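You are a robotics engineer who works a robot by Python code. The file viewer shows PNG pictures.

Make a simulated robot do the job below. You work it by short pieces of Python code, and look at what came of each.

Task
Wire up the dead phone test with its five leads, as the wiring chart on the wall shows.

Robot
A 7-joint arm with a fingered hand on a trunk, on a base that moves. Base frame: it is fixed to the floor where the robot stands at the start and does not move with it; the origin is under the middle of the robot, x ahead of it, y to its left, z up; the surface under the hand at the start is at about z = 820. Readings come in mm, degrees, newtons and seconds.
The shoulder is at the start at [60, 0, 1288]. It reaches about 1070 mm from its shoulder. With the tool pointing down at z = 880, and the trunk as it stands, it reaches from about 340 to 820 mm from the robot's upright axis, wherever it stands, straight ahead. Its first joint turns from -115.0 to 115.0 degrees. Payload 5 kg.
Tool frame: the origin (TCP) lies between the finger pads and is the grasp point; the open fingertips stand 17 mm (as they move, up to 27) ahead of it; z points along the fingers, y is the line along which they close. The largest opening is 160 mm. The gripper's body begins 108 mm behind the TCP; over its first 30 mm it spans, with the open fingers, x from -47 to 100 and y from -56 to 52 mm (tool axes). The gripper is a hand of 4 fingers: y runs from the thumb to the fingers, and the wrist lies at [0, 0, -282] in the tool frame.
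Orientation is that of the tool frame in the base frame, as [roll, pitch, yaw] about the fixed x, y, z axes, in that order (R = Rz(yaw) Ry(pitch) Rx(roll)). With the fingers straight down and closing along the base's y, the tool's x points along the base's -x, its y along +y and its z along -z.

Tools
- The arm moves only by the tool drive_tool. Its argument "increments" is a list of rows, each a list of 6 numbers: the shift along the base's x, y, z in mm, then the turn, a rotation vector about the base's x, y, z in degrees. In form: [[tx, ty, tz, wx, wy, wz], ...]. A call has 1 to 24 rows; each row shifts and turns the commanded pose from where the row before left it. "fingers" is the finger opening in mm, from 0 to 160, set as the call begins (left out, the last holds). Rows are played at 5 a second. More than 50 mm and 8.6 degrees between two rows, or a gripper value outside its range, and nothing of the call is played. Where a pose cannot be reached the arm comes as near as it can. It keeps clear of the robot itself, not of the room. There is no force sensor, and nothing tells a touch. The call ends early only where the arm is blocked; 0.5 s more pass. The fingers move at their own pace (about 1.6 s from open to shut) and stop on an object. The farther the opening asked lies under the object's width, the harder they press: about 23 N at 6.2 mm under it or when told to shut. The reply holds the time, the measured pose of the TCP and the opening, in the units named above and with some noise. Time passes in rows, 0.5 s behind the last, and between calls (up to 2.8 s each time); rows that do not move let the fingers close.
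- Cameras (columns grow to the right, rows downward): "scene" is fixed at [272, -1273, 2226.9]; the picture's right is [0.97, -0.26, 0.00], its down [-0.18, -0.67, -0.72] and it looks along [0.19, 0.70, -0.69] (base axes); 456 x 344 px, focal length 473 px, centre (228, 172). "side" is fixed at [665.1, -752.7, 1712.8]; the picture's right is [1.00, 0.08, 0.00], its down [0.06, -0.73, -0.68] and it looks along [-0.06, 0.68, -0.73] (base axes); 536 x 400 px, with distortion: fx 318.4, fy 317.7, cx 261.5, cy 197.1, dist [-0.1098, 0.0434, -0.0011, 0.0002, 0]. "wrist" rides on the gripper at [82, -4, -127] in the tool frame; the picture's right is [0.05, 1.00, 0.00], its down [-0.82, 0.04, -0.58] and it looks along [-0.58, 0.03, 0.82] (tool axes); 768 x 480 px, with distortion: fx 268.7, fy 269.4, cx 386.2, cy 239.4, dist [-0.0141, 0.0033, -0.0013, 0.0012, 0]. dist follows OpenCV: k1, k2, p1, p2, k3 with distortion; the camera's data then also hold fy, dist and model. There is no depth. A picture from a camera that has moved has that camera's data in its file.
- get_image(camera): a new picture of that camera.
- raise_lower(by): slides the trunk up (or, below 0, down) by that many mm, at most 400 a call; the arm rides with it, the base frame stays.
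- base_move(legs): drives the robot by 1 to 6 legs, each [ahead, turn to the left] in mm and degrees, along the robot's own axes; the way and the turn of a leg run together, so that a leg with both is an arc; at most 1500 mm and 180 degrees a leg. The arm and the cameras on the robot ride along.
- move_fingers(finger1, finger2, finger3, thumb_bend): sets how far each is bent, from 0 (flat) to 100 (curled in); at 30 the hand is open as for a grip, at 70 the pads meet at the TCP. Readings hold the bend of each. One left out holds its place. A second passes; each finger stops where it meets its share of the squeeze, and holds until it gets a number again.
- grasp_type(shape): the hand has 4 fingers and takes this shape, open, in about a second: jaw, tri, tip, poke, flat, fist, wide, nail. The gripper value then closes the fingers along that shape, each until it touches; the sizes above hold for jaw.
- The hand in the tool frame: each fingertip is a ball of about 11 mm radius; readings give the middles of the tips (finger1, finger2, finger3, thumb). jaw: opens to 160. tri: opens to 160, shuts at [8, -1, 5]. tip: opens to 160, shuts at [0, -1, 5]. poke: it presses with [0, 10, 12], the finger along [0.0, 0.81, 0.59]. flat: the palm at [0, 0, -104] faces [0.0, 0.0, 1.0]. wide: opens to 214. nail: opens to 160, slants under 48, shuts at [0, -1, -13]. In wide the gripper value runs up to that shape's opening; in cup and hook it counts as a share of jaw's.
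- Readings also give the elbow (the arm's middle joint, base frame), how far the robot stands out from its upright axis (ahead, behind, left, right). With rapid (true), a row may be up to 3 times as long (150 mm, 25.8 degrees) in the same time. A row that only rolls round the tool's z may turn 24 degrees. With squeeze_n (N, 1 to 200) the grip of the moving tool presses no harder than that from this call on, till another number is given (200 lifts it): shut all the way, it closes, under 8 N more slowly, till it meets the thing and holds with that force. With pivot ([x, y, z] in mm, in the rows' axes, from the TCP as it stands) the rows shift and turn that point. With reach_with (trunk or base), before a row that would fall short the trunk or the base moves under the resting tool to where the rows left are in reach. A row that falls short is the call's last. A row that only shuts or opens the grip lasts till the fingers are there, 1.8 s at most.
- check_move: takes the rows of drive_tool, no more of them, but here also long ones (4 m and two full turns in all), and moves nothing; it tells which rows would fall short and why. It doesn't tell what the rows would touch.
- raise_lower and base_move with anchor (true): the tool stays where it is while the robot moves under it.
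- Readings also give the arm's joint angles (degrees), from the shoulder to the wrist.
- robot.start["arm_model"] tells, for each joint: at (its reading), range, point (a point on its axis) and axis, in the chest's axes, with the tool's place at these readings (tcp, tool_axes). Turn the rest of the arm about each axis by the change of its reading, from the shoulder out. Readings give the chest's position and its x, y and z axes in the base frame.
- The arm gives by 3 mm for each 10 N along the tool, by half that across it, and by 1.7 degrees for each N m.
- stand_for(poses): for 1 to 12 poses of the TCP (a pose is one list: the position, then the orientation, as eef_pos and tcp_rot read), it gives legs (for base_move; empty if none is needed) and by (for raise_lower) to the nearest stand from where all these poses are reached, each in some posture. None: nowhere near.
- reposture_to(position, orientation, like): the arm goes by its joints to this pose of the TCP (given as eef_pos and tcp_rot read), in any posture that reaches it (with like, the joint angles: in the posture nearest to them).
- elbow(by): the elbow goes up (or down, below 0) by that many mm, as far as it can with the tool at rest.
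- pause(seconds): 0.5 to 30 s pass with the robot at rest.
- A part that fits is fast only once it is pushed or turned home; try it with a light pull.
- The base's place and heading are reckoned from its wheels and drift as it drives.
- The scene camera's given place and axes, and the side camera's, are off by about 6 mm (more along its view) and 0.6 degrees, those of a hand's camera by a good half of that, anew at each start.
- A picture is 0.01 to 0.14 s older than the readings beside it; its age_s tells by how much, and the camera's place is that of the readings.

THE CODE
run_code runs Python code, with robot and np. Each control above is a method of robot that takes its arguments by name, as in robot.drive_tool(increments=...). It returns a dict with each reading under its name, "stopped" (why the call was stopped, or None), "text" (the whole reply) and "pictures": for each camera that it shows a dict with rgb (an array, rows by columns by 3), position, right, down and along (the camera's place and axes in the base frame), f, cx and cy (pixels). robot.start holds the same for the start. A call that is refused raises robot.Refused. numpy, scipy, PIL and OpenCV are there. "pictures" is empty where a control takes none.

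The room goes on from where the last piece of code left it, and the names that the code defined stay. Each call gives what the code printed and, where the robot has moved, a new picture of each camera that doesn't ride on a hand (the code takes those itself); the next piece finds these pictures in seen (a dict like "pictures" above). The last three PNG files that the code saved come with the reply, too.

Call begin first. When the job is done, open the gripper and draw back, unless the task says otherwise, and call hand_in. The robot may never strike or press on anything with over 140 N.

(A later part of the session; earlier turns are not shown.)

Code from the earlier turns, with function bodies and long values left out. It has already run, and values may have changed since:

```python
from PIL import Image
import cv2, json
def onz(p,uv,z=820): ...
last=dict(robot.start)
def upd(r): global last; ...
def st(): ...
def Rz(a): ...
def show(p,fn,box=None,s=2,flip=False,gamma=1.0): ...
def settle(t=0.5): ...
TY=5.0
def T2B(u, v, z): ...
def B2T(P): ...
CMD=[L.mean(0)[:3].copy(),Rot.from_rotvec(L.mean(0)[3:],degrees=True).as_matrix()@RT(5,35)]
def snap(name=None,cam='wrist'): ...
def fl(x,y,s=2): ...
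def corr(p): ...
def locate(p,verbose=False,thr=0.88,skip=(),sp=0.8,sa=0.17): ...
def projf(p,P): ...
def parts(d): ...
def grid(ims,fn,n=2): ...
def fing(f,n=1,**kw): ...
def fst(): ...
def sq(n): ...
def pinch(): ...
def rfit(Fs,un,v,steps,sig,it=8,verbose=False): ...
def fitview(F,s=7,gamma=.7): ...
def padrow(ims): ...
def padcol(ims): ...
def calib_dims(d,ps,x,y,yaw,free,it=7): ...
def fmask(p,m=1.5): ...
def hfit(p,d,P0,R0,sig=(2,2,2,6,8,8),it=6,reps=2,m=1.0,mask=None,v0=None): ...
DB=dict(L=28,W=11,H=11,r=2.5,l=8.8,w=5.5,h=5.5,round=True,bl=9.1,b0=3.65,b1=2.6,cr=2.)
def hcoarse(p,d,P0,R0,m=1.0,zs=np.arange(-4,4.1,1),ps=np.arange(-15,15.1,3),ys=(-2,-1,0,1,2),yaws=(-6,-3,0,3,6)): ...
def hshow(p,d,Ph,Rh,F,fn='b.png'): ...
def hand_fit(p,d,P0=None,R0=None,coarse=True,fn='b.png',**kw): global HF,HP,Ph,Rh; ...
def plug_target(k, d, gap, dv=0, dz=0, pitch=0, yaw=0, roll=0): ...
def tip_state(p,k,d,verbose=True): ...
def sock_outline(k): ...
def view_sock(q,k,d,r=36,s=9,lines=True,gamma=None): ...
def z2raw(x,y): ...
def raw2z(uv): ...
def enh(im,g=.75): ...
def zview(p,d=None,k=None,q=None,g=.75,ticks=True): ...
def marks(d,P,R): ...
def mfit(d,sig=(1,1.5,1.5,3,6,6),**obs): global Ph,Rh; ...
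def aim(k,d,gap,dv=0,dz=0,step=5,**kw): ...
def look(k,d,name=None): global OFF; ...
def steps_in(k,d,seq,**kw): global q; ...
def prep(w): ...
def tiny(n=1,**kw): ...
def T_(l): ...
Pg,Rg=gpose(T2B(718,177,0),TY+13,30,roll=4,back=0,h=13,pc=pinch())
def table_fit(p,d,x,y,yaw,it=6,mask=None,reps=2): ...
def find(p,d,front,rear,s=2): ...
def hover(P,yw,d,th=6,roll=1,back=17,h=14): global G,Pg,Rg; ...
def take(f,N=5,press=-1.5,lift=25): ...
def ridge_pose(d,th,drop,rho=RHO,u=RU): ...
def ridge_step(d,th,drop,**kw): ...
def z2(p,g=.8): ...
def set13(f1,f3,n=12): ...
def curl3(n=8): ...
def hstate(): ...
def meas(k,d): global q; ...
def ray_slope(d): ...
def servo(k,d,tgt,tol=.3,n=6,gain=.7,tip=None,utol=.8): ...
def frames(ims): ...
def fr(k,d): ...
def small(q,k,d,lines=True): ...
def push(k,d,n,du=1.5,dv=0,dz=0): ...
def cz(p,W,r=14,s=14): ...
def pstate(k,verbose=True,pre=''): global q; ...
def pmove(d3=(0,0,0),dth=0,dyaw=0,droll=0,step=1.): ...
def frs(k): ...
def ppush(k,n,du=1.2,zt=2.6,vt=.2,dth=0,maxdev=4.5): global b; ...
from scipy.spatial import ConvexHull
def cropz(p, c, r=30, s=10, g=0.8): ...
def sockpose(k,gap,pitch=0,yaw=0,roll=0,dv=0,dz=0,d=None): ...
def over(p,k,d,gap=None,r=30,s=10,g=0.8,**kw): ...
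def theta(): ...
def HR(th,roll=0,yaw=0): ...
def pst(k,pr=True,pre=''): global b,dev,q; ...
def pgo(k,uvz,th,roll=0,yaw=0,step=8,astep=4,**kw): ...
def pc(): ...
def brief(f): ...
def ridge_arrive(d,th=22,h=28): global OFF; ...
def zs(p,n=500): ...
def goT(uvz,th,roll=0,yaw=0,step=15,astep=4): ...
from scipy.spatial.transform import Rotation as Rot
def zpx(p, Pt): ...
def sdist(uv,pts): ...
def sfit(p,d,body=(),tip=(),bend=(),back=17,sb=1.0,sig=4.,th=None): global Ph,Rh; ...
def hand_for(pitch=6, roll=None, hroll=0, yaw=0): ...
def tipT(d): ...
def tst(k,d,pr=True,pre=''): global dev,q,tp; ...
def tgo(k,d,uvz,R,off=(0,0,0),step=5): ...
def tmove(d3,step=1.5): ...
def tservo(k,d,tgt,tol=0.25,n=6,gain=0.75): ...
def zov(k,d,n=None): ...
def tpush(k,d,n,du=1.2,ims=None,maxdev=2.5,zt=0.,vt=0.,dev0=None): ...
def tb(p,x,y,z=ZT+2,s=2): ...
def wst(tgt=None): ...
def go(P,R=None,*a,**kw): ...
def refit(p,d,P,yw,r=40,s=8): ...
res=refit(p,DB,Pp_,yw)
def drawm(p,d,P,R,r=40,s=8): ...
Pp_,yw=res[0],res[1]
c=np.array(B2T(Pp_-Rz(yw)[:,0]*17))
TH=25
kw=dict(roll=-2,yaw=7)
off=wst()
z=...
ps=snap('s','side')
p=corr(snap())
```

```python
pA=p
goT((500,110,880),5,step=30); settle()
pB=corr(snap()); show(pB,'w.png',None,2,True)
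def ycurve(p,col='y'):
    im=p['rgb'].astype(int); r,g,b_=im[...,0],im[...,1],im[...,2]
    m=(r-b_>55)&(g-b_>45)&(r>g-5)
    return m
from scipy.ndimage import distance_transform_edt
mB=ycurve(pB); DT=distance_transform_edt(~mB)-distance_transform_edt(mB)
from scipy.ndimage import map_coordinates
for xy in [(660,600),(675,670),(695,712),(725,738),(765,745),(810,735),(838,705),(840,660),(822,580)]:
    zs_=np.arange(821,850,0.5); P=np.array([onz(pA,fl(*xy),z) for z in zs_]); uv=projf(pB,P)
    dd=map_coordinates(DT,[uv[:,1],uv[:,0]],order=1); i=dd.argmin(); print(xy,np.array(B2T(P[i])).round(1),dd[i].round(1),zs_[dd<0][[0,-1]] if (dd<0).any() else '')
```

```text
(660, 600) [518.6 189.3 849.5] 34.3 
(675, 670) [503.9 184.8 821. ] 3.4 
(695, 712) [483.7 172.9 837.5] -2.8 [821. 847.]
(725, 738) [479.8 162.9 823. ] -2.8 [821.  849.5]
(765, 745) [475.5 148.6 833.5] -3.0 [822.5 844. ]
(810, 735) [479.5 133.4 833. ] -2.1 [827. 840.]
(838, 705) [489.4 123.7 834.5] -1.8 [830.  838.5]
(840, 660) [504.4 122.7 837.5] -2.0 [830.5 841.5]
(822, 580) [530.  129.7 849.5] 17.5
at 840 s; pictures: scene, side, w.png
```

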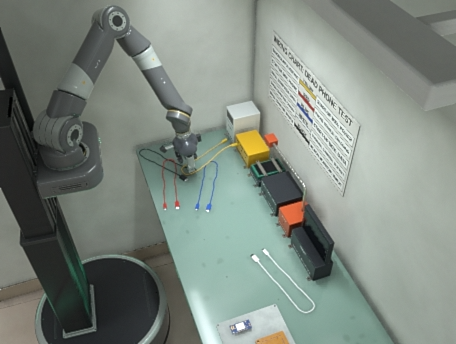

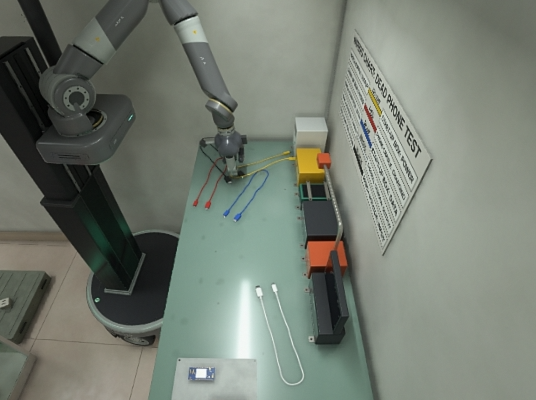

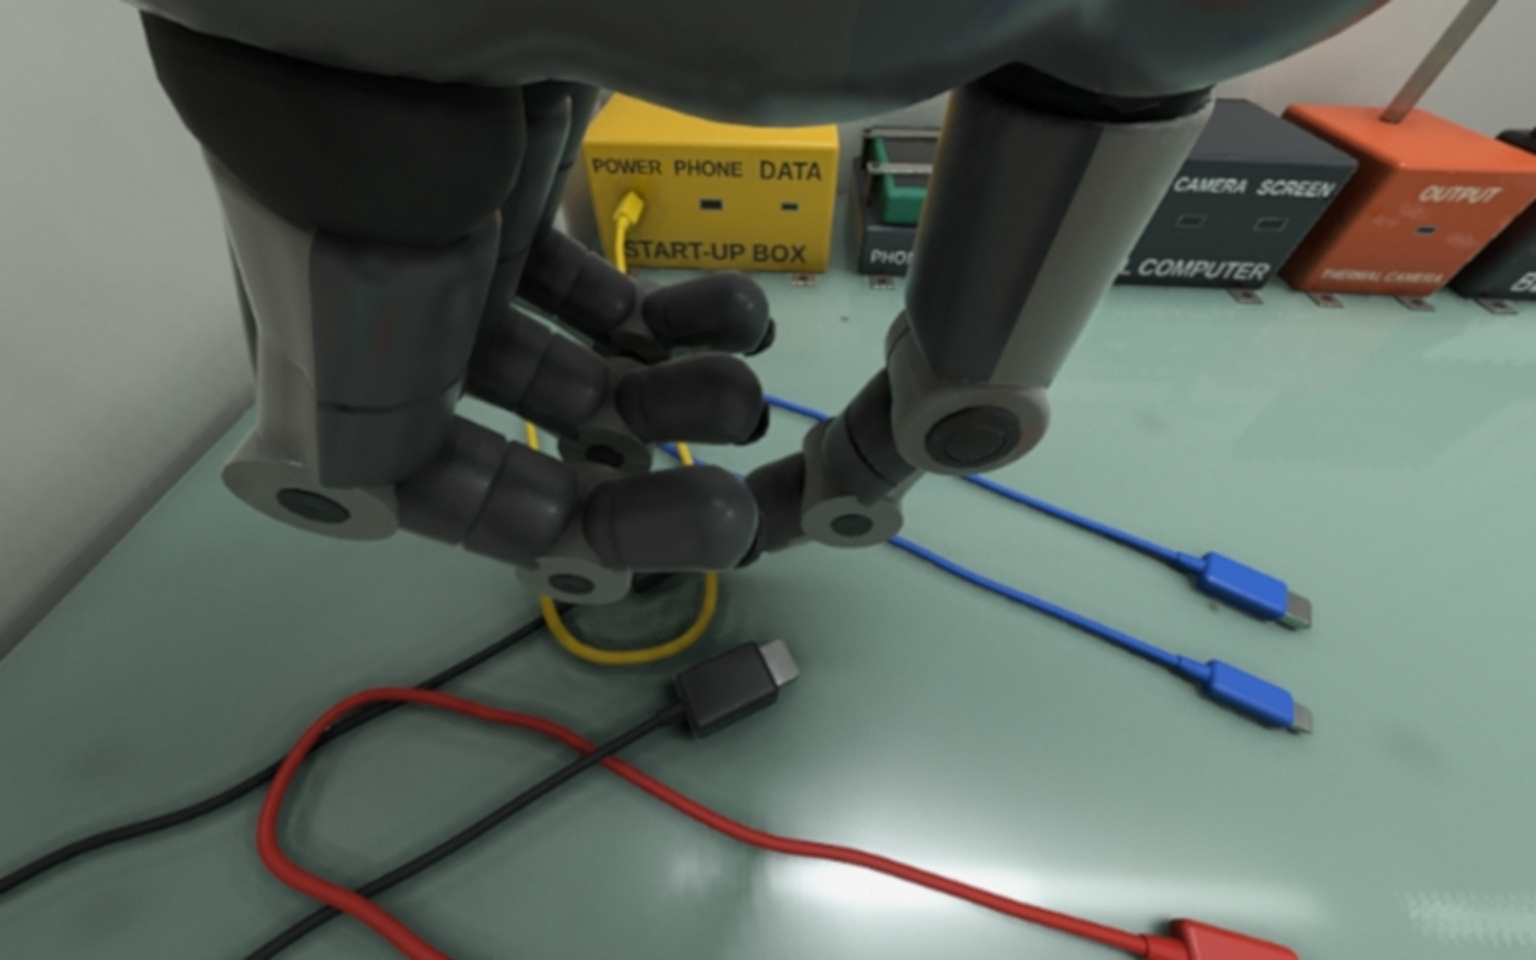

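```python
for n,xy,z in [('b2 rearL',(737,632),832),('b2 rearR',(765,660),832),('b2 boot',(735,660),826),('b2 frontR',(825,620),832),('b2 cable',(680,697),823),
  ('b1 rearL',(824,770),832),('b1 frontL',(895,728),832),('b1 boot',(815,808),826),('b1xred',(755,848),827),('b1 cable',(640,935),823),('red',(680,812),823),('redxb2',(555,783),827),('U',(765,745),833.5)]:
    print(n,tb(pA,*xy,z=z))
```

```text
b2 rearL [516. 161. 832.]
b2 rearR [505. 150. 832.]
b2 boot [507. 162. 826.]
b2 frontR [522. 127. 832.]
b2 cable [493. 181. 823.]
b1 rearL [469. 129. 832.]
b1 frontL [483. 104. 832.]
b1 boot [459. 131. 826.]
b1xred [447. 150. 827.]
b1 cable [425. 183. 823.]
red [456. 176. 823.]
redxb2 [462. 218. 827.]
U [476. 149. 834.]
at 840 s; pictures: none, as the robot has not moved
```

```python
PCH=np.array(last['fingertips'][3])
kw=dict(yaw=92)
goT((495,140,890),0,yaw=50,astep=7); goT((491,146,860),0,astep=7,**kw); settle(); st()
def rst():
    P=np.array(last['eef_pos']); R=Rot.from_euler('xyz',last['tcp_rot'],degrees=True).as_matrix()
    a=np.array(B2T(P+R@PCH)); c_=np.array(B2T(CMD[0]+CMD[1]@PCH)); print('at',a.round(1),'dev',(a-c_).round(2)); return a-c_
o=rst()
goT((490,146,841),0,step=5,**kw); settle(); rst()
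goT((488,146,837),0,step=3,**kw); settle(); rst()
goT((480,147,836),0,step=3,**kw); settle(); rst()
p=snap(); show(p,'w.png',None,1.5,True)
ps=snap('s','side'); show(ps,'s.png',(180,110,330,230),6)
```

```text
t 843.9 pos [478.2, 187.7, 865.7] rot [179.8, -0.1, -83.2] w 0.0 J [-46.1, 51.8, -24.6, 116.2, -119.6, -27.9, -20.4] elb [296.6, 223.1, 1496.3] chest [-0.1, -0.0, 1285.4]
at [493.2 145.5 861.3] dev [ 2.22 -0.48  1.3 ]
at [491.9 145.6 841.2] dev [ 1.92 -0.37  0.2 ]
at [489.5 145.1 838. ] dev [ 1.47 -0.86  1.  ]
at [481.1 146.9 838.1] dev [ 1.09 -0.12  2.1 ]
at 848 s; pictures: scene, side, w.png, s.png
```

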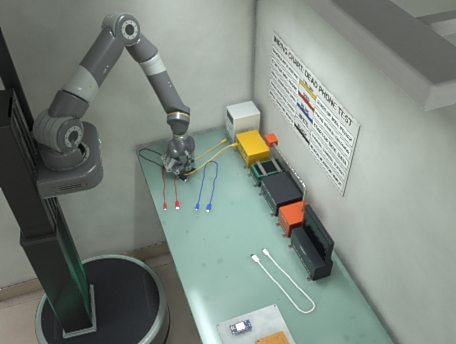

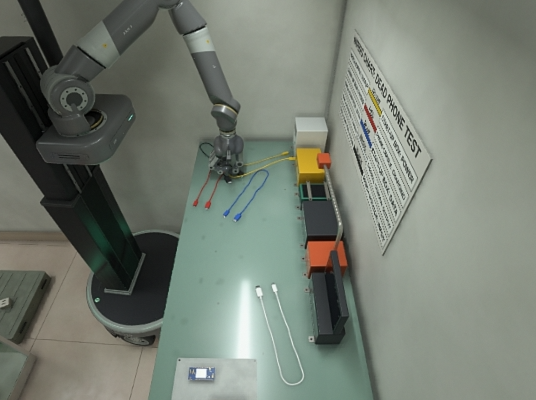

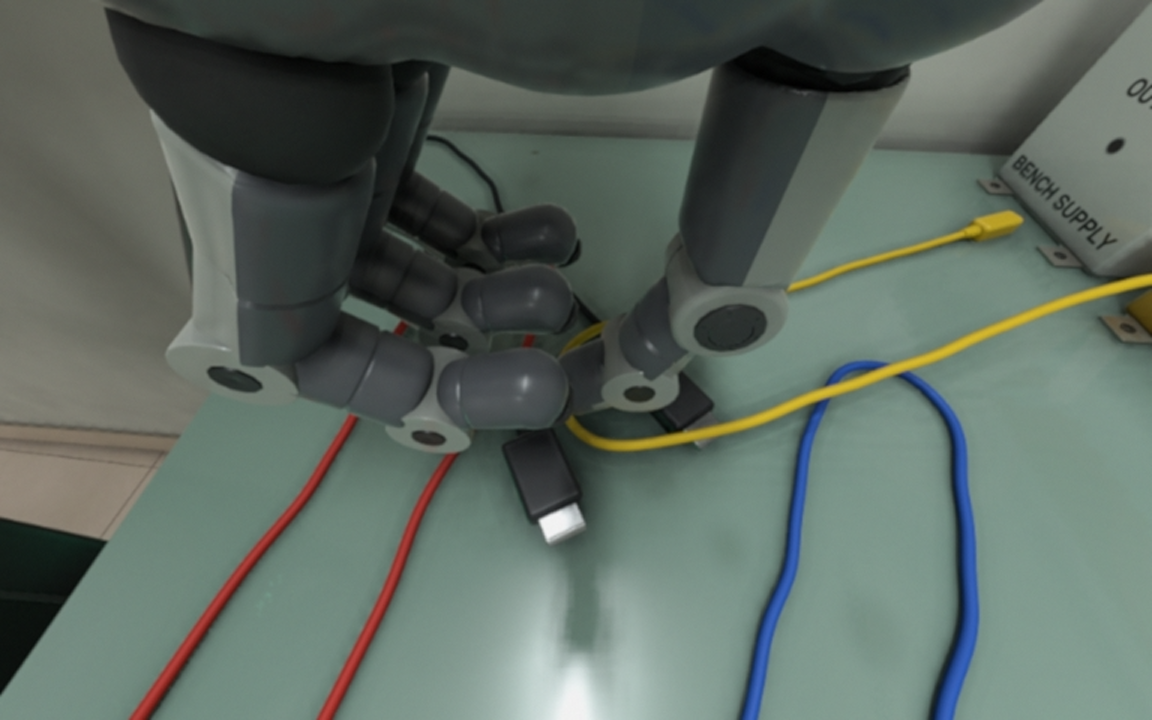

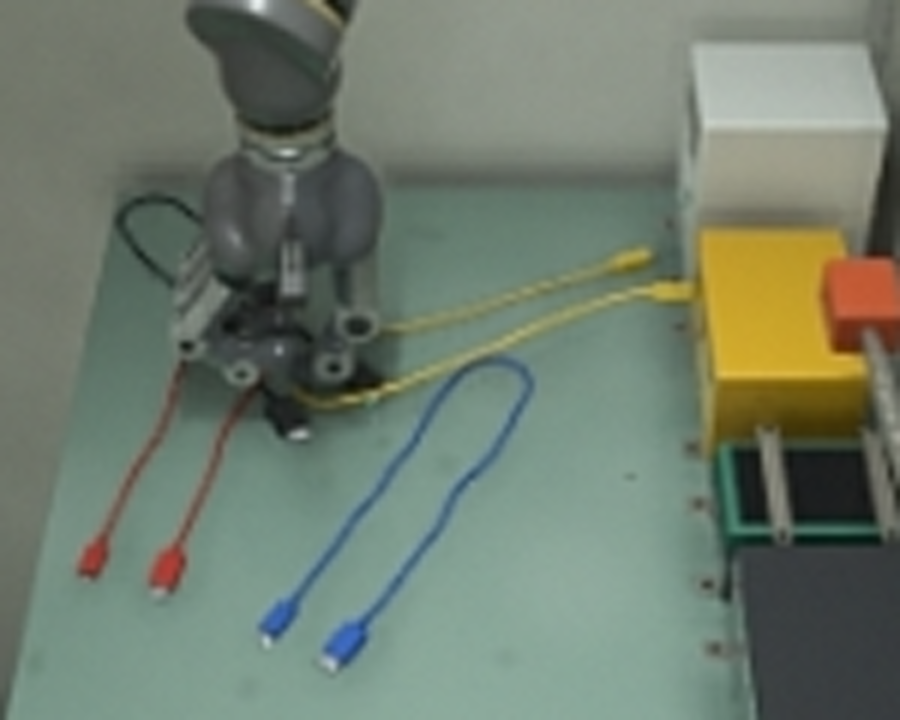

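```python
ims=[]
for u,v in ((455,150),(432,153)):
    goT((u,v,837.2),0,step=4,**kw); settle(); rst()
    p=snap(); ims.append(np.array(Image.fromarray(p['rgb'][::-1,::-1].copy())))
grid(ims,'a.png',2)
ps=snap('s','side'); show(ps,'s.png',(180,110,330,230),6)
```

```text
at [457.7 150.4 837.9] dev [2.73 0.43 0.7 ]
at [433.  154.3 839.2] dev [0.96 1.31 2.  ]
at 853 s; pictures: scene, side, a.png, s.png
```

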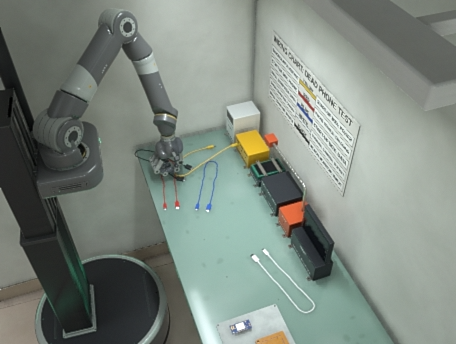

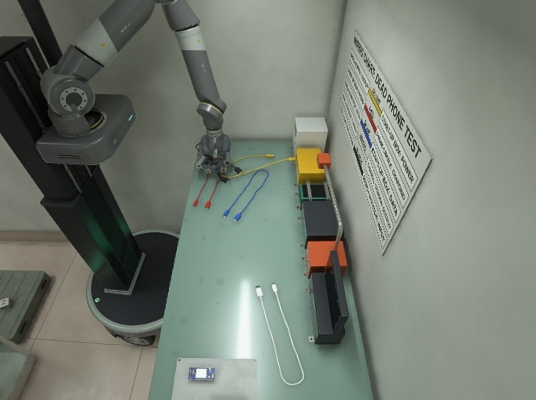

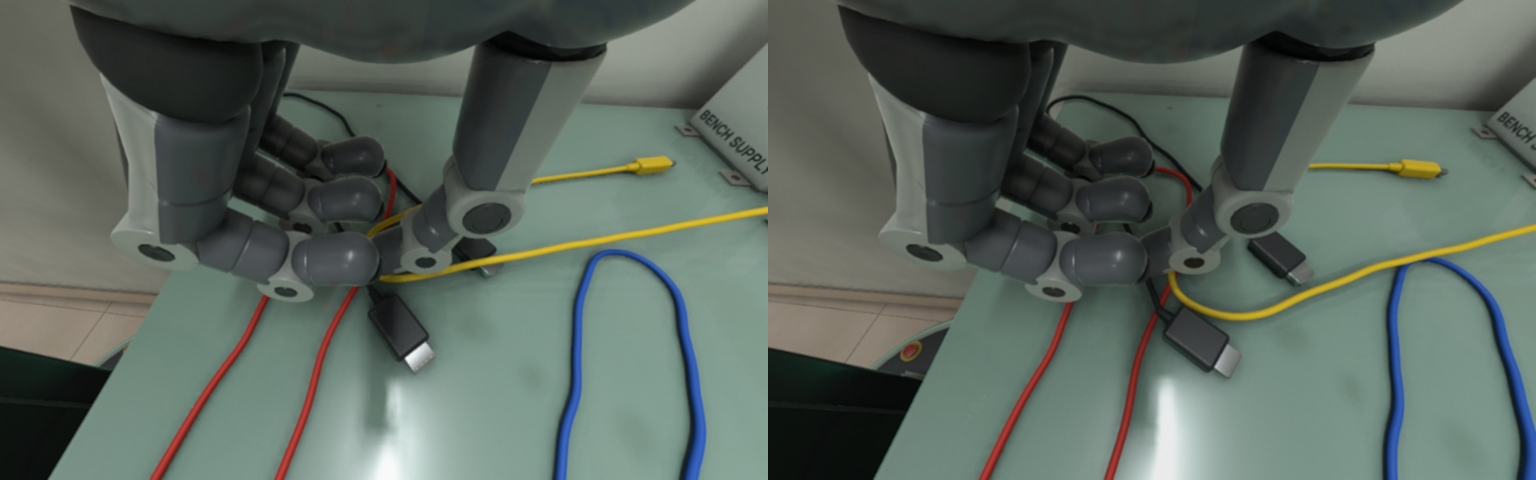

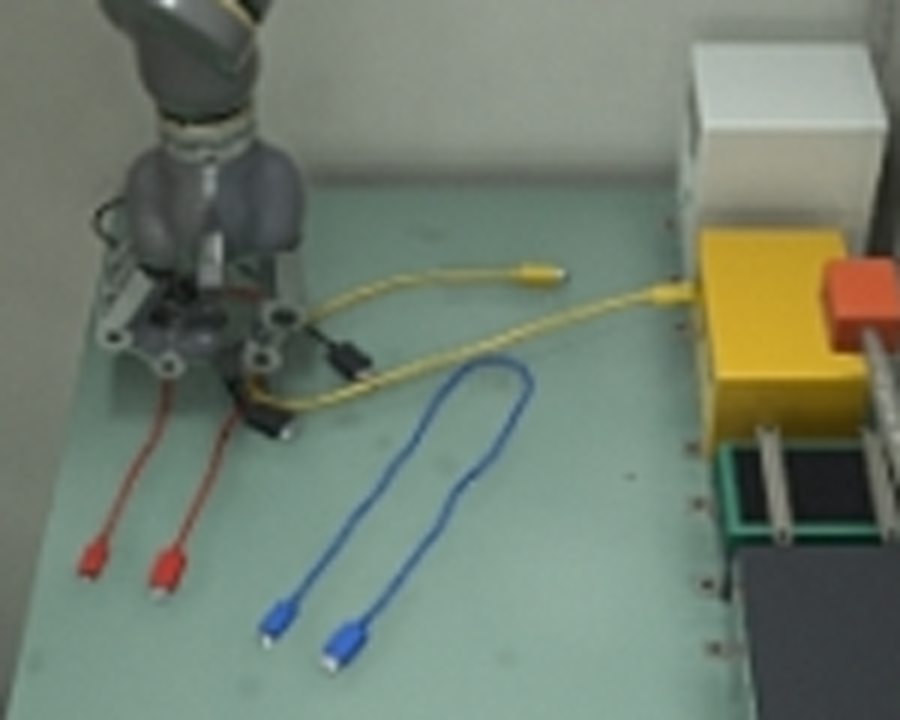

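```python
goT((440,153,842),0,step=4,**kw); goT((450,153,900),0,step=15,**kw)
goT((560,200,910),5,yaw=45,step=30,astep=7); goT((680,255,905),15,yaw=0,step=30,astep=7); settle(); st()
p=corr(snap()); show(p,'w.png',None,2,True)
ps=snap('s','side'); show(ps,'s.png',(170,110,330,230),6)
```

```text
t 859.1 pos [653.7, 312.2, 911.1] rot [-179.8, 15.0, -175.0] w 0.0 J [-60.6, 65.9, -44.6, 88.5, -108.6, -41.3, 87.2] elb [264.3, 303.8, 1420.8] chest [-0.1, -0.0, 1285.4]
at 859 s; pictures: scene, side, w.png, s.png
```

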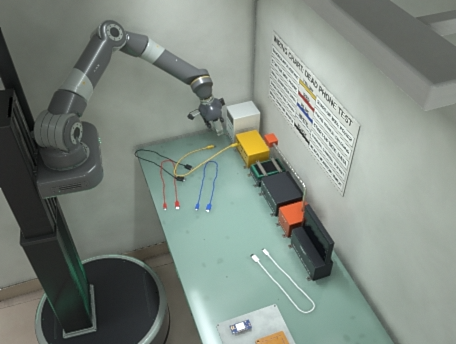

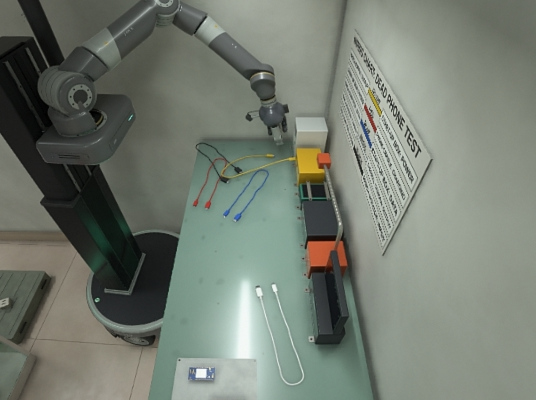

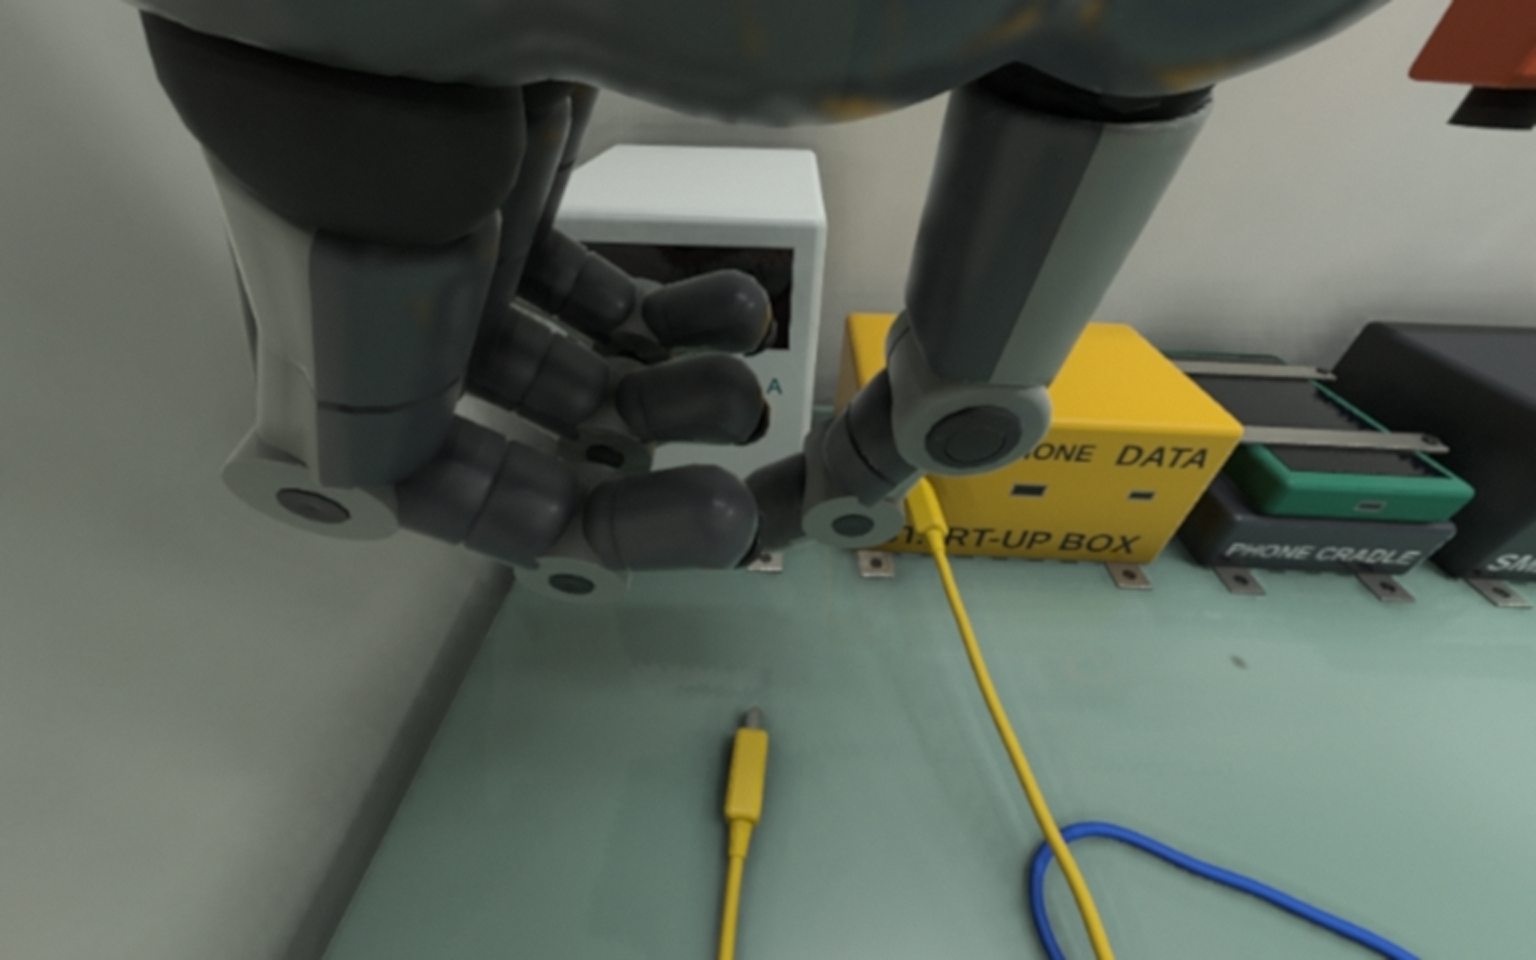

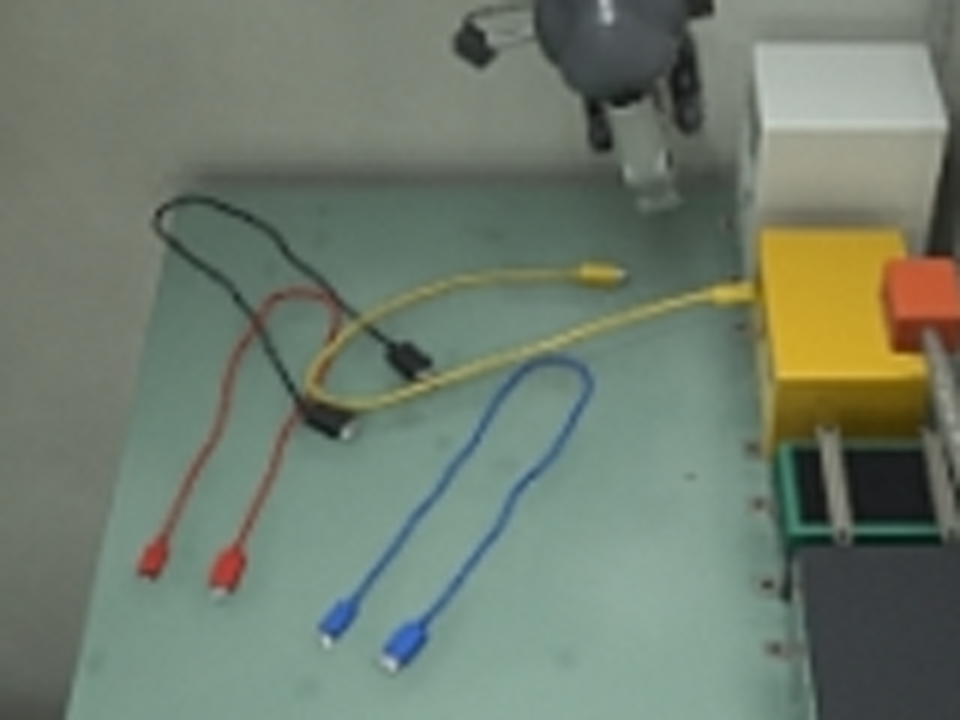

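```python
Pp_,yw=find(p,DB,(752,732),(741,818)); c=np.array(B2T(Pp_-Rz(yw)[:,0]*22)); print(c,yw-TY)
assert abs(c[0]-640)<25 and abs(c[1]-262)<15
kw=dict(roll=15)
goT((c[0],c[1]+19,870),3,step=15,**kw); goT((c[0],c[1]+19,838.5),3,step=6,**kw); settle(); rst()
goT((c[0],c[1]-5,838.5),3,step=4,**kw); settle(); rst()
goT((c[0],c[1]-22,838.5),3,step=4,**kw); settle(); rst()
goT((c[0],c[1]-12,842),3,step=5,**kw); goT((c[0]+30,c[1]-12,900),15,step=15); settle()
p=corr(snap()); show(p,'w.png',None,2,True)
```

```text
plug [628.7 314.8 826. ] yaw 1.3 e 5.2
[631.79 260.23 826.  ] -3.7038816807371395
at [633.  279.2 839.8] dev [ 1.2  -0.04  1.34]
at [634.2 255.7 839.9] dev [2.46 0.46 1.44]
at [632.9 239.5 839.8] dev [1.15 1.31 1.34]
go err [-0.36  1.76  3.6 ] [ 0.01 -0.1   0.  ]
at 870 s; pictures: scene, side, w.png
```

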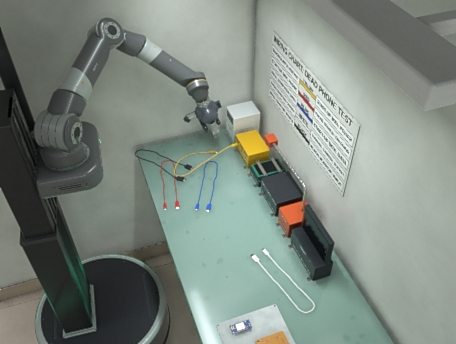

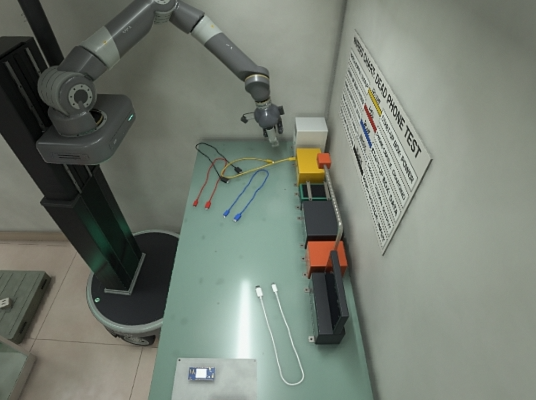

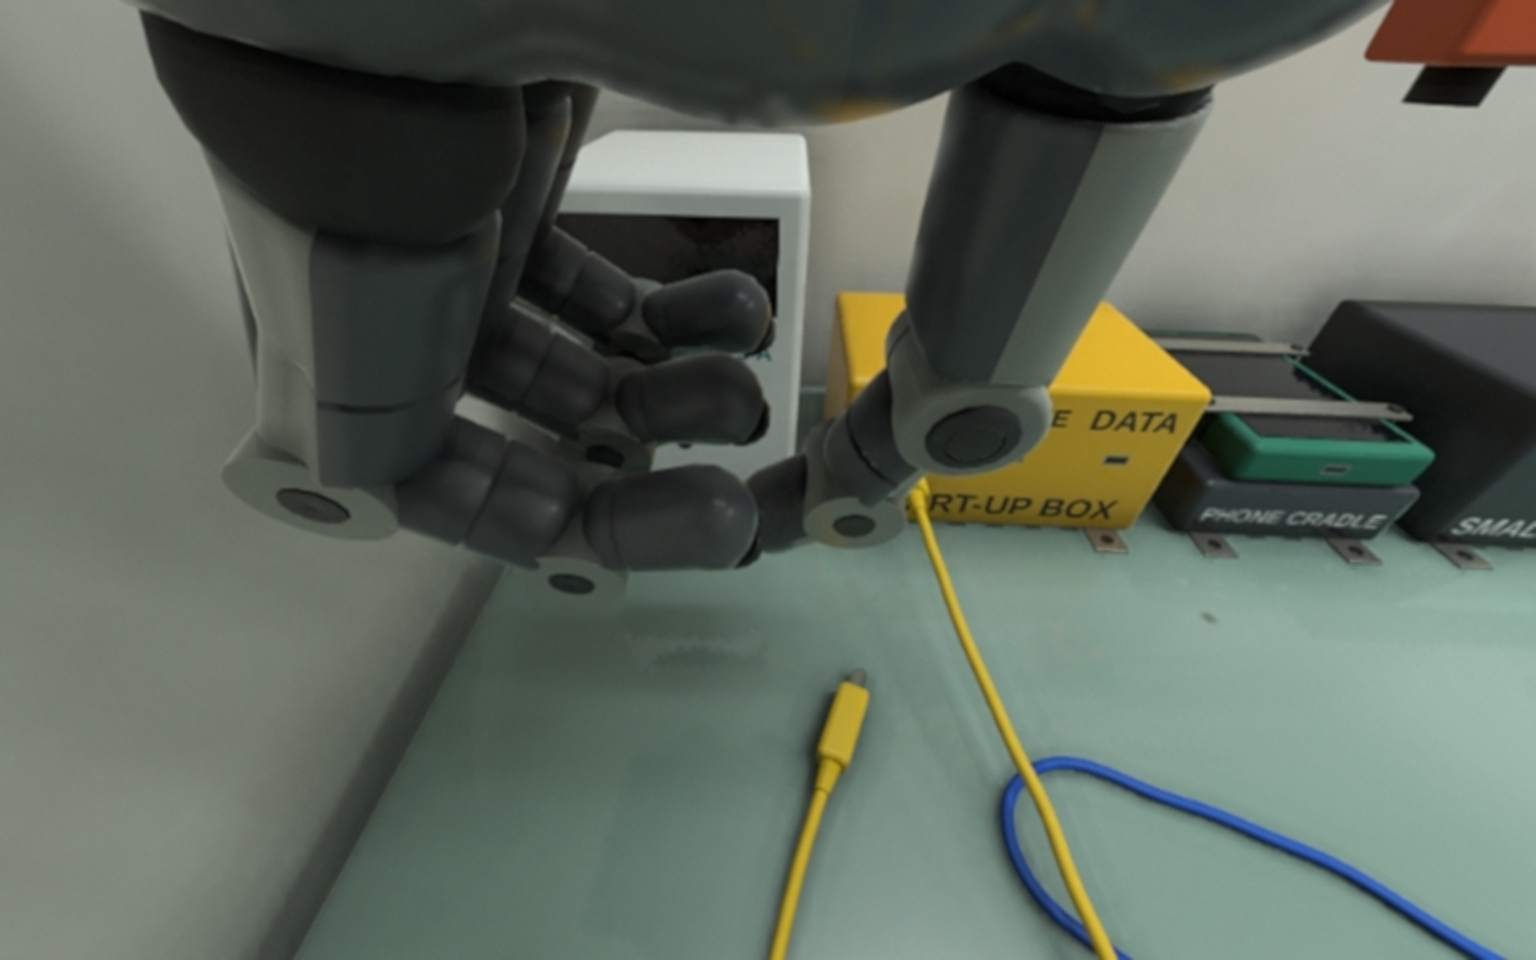

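```python
Pp_,yw=find(p,DB,(853,688),(834,760)); print(B2T(Pp_),yw-TY)
assert abs(B2T(Pp_)[0]-655)<25 and abs(B2T(Pp_)[1]-222)<20
print('blue',tb(p,1005,820),tb(p,1030,775),'pow',tb(p,1030,780,z=830),tb(p,1100,940,z=830))
goT((630,200,920),6,step=25)
sq(200); upd(robot.grasp_type(shape='nail')); fing(19,n=2); settle()
hover(Pp_,yw,DB,th=6,roll=1,back=18)
```

```text
plug [629.54 274.79 826.  ] yaw -15.9 e 5.4
[651.09 218.88 826.  ] -20.890638380561157
blue [613. 175. 823.] [626. 162. 823.] pow [622. 166. 830.] [583. 161. 830.]
go err [ 2.73 -1.29  2.75] [ 0.02 -0.2   0.1 ]
seen [629.8  274.19 826.  ] -15.7 4.8 rel pinch [ 18.06  -0.81 -21.12] tcp-cmd [0.36 0.21 0.51]
t 878.7 pos [616.0, 279.6, 835.2] rot [178.7, 5.7, 163.9] w 18.6 J [-56.9, 72.6, -41.9, 86.8, -104.6, -46.9, 106.8] elb [290.6, 304.7, 1374.9] chest [-0.1, -0.0, 1285.4]
at 879 s; pictures: scene, side, b.png, a.png
```

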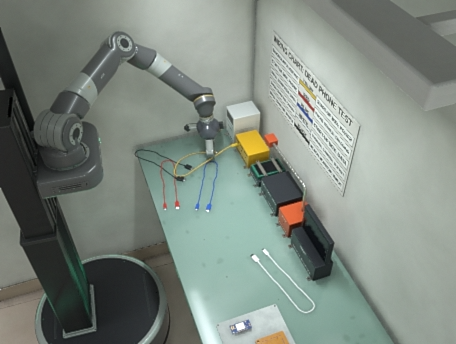

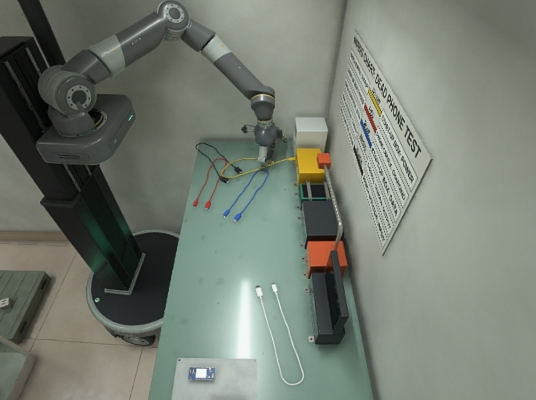

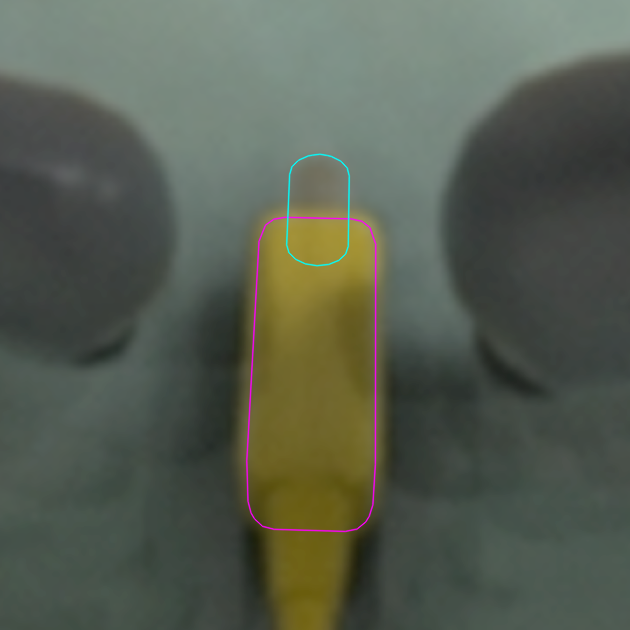

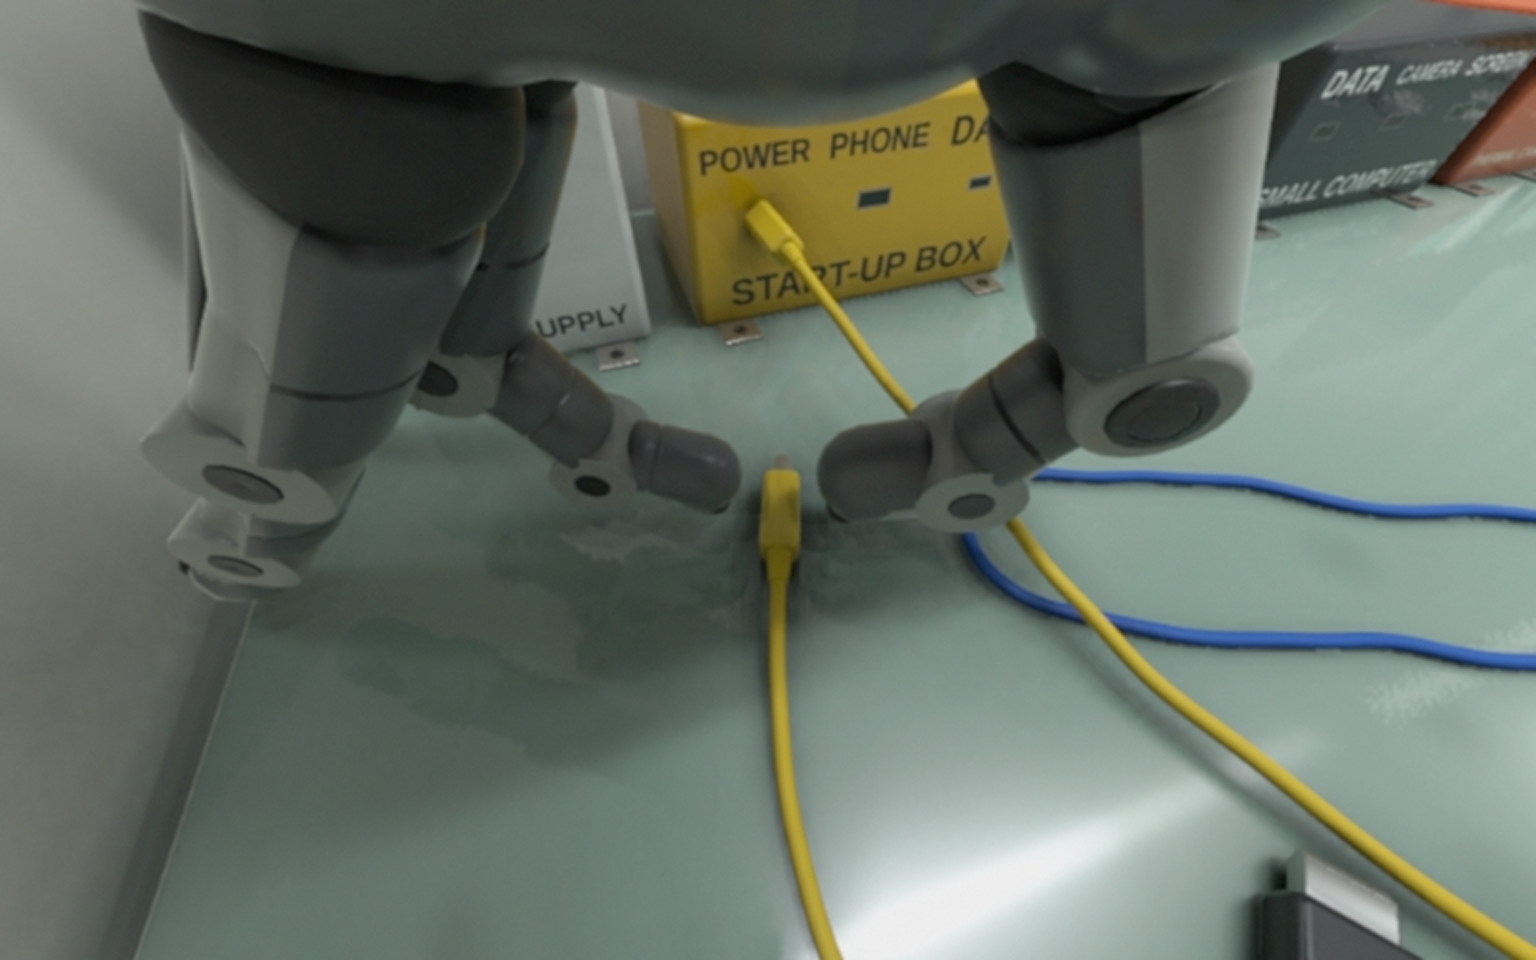

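```python
take(3); st()
```

```text
z [615.3, 277.9, 819.4] w 18.0 [2.0, 71.0, 2.0, 56.0] [[30.1, 122.7, -12.5], [0.3, 20.0, -12.3], [-29.7, 125.3, -14.4], [0.3, -21.3, -13.7]]
  z [617.0, 280.9, 822.1] w 5.9 [9.0, 73.0, 19.0, 59.0] [[29.8, 115.2, -6.0], [-0.1, 13.4, -12.2], [-31.5, 104.7, -1.4], [0.4, -17.5, -14.1]]
  z [614.2, 279.3, 828.9] w 5.9 [12.0, 73.0, 22.0, 59.0] [[30.0, 110.4, -4.1], [-0.1, 13.4, -12.2], [-29.5, 100.3, 1.7], [0.4, -17.5, -14.1]]
  z [616.5, 278.4, 845.4] w 5.9 [12.0, 73.0, 22.0, 59.0] [[30.0, 110.4, -4.1], [-0.1, 13.4, -12.2], [-29.5, 100.3, 1.7], [0.4, -17.5, -14.1]]
t 885.9 pos [616.5, 278.4, 845.4] rot [178.8, 5.8, 163.9] w 5.9 J [-57.2, 71.4, -42.5, 87.6, -105.0, -47.7, 107.1] elb [285.3, 299.8, 1382.9] chest [-0.1, 0.1, 1285.4]
at 886 s; pictures: scene, side, a.png
```

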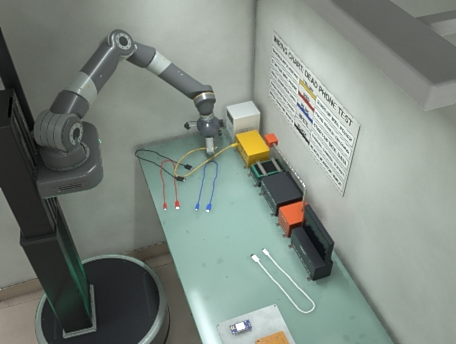

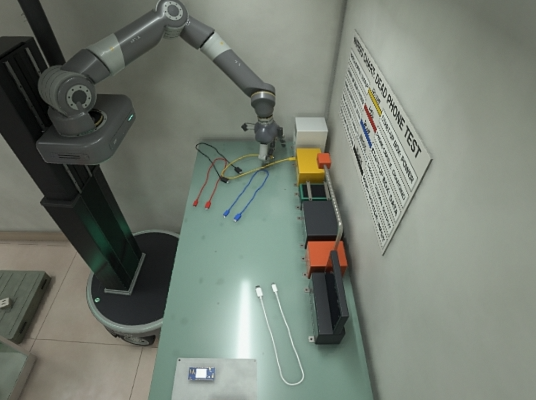

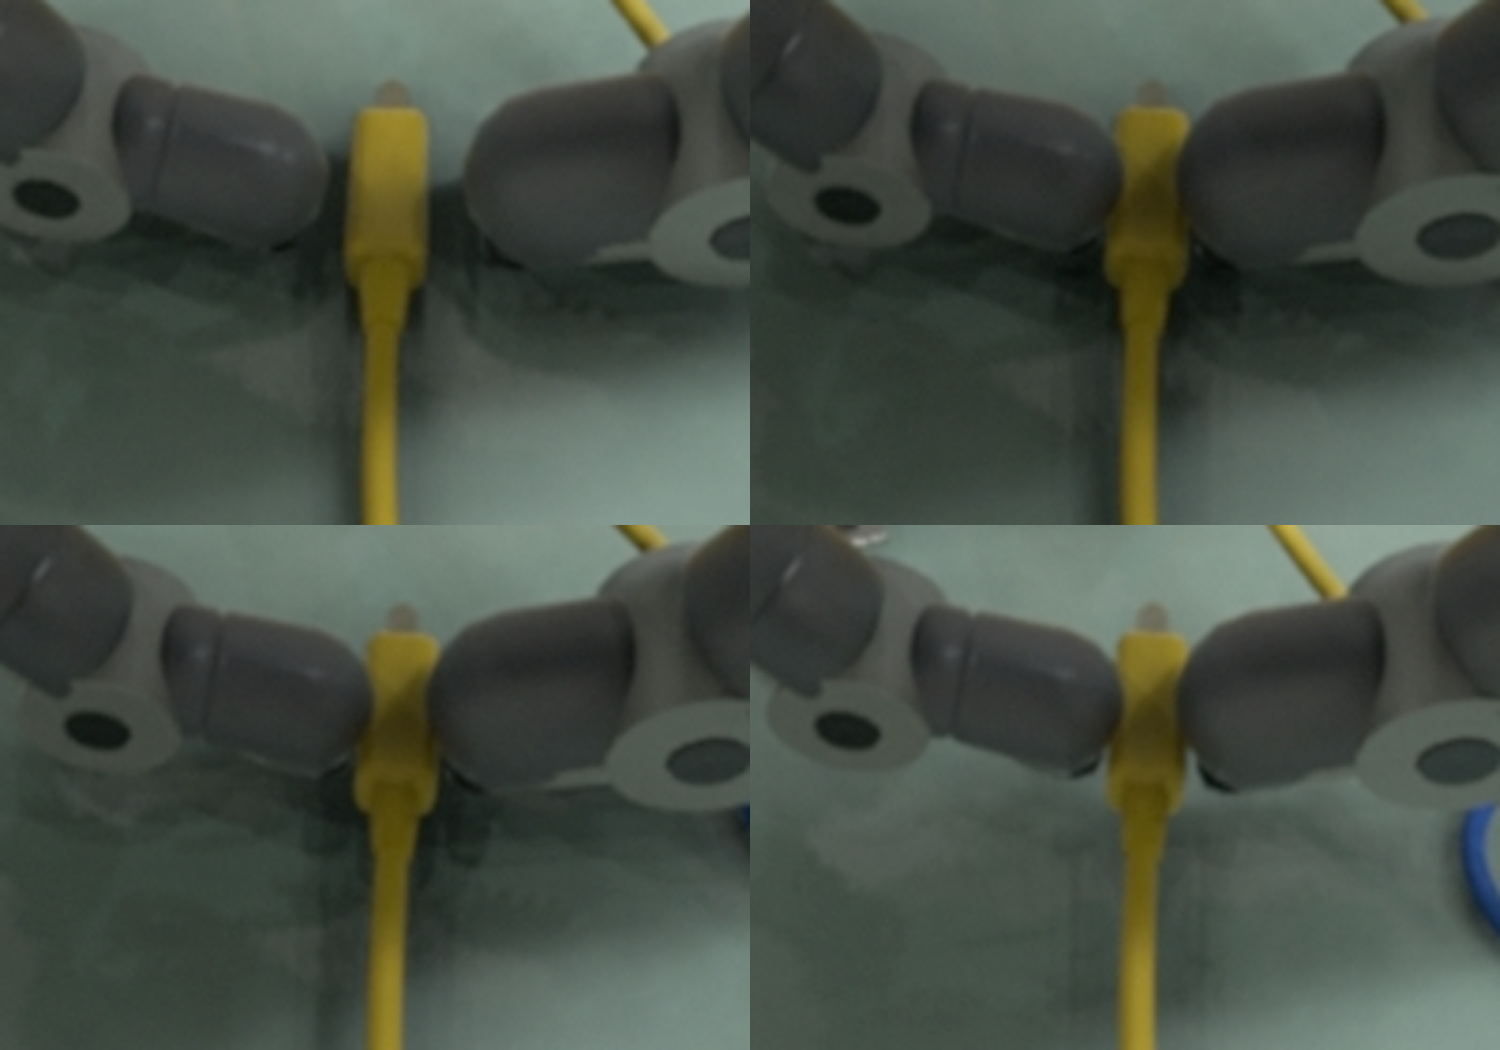

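```python
Rh=Rg.T@Rz(-15.7); Ph=pinch()+Rh@np.array([18.,0,-6]); PCH=pinch()
goT((640,215,900),10,yaw=-10,step=20)
goT((670,215,1005),22,roll=20,step=20)
goT((715,228,1005),22,roll=35,step=15); settle(); st()
p=locate(snap()); print(p['nloc'])
def wire(p,segs,s=2):
    im=cv2.resize(p['rgb'][::-1,::-1].copy(),None,fx=s,fy=s,interpolation=cv2.INTER_CUBIC)
    for a,b_ in segs:
        P=np.array([T2B(*(np.array(a)+(np.array(b_)-np.array(a))*t)) for t in np.linspace(0,1,12)])
        uv=(np.array([767,479])-projf(p,P)+0.5)*s-0.5
        cv2.polylines(im,[np.round(uv*16).astype(np.int32)],False,(255,0,0),1,cv2.LINE_AA,4)
    return im
def boxsegs(v0,v1,z,u0=745.2,u1=865):
    return [((u0,v0,z),(u1,v0,z)),((u0,v0,z),(u0,v1,z)),((u0,v0,z),(u0,v0,821)),((u0,v1,z),(u1,v1,z))]
Image.fromarray(wire(p,boxsegs(242,342,971)+boxsegs(72,220,901))).save('w.png')
```

```text
t 890.9 pos [698.2, 297.1, 996.3] rot [142.8, 17.8, 171.6] w 5.9 J [-32.2, 50.8, -23.5, 98.7, -70.2, -48.1, 42.5] elb [342.8, 156.6, 1502.6] chest [0.1, 0.2, 1286.2]
19
at 891 s; pictures: scene, side, w.png
```

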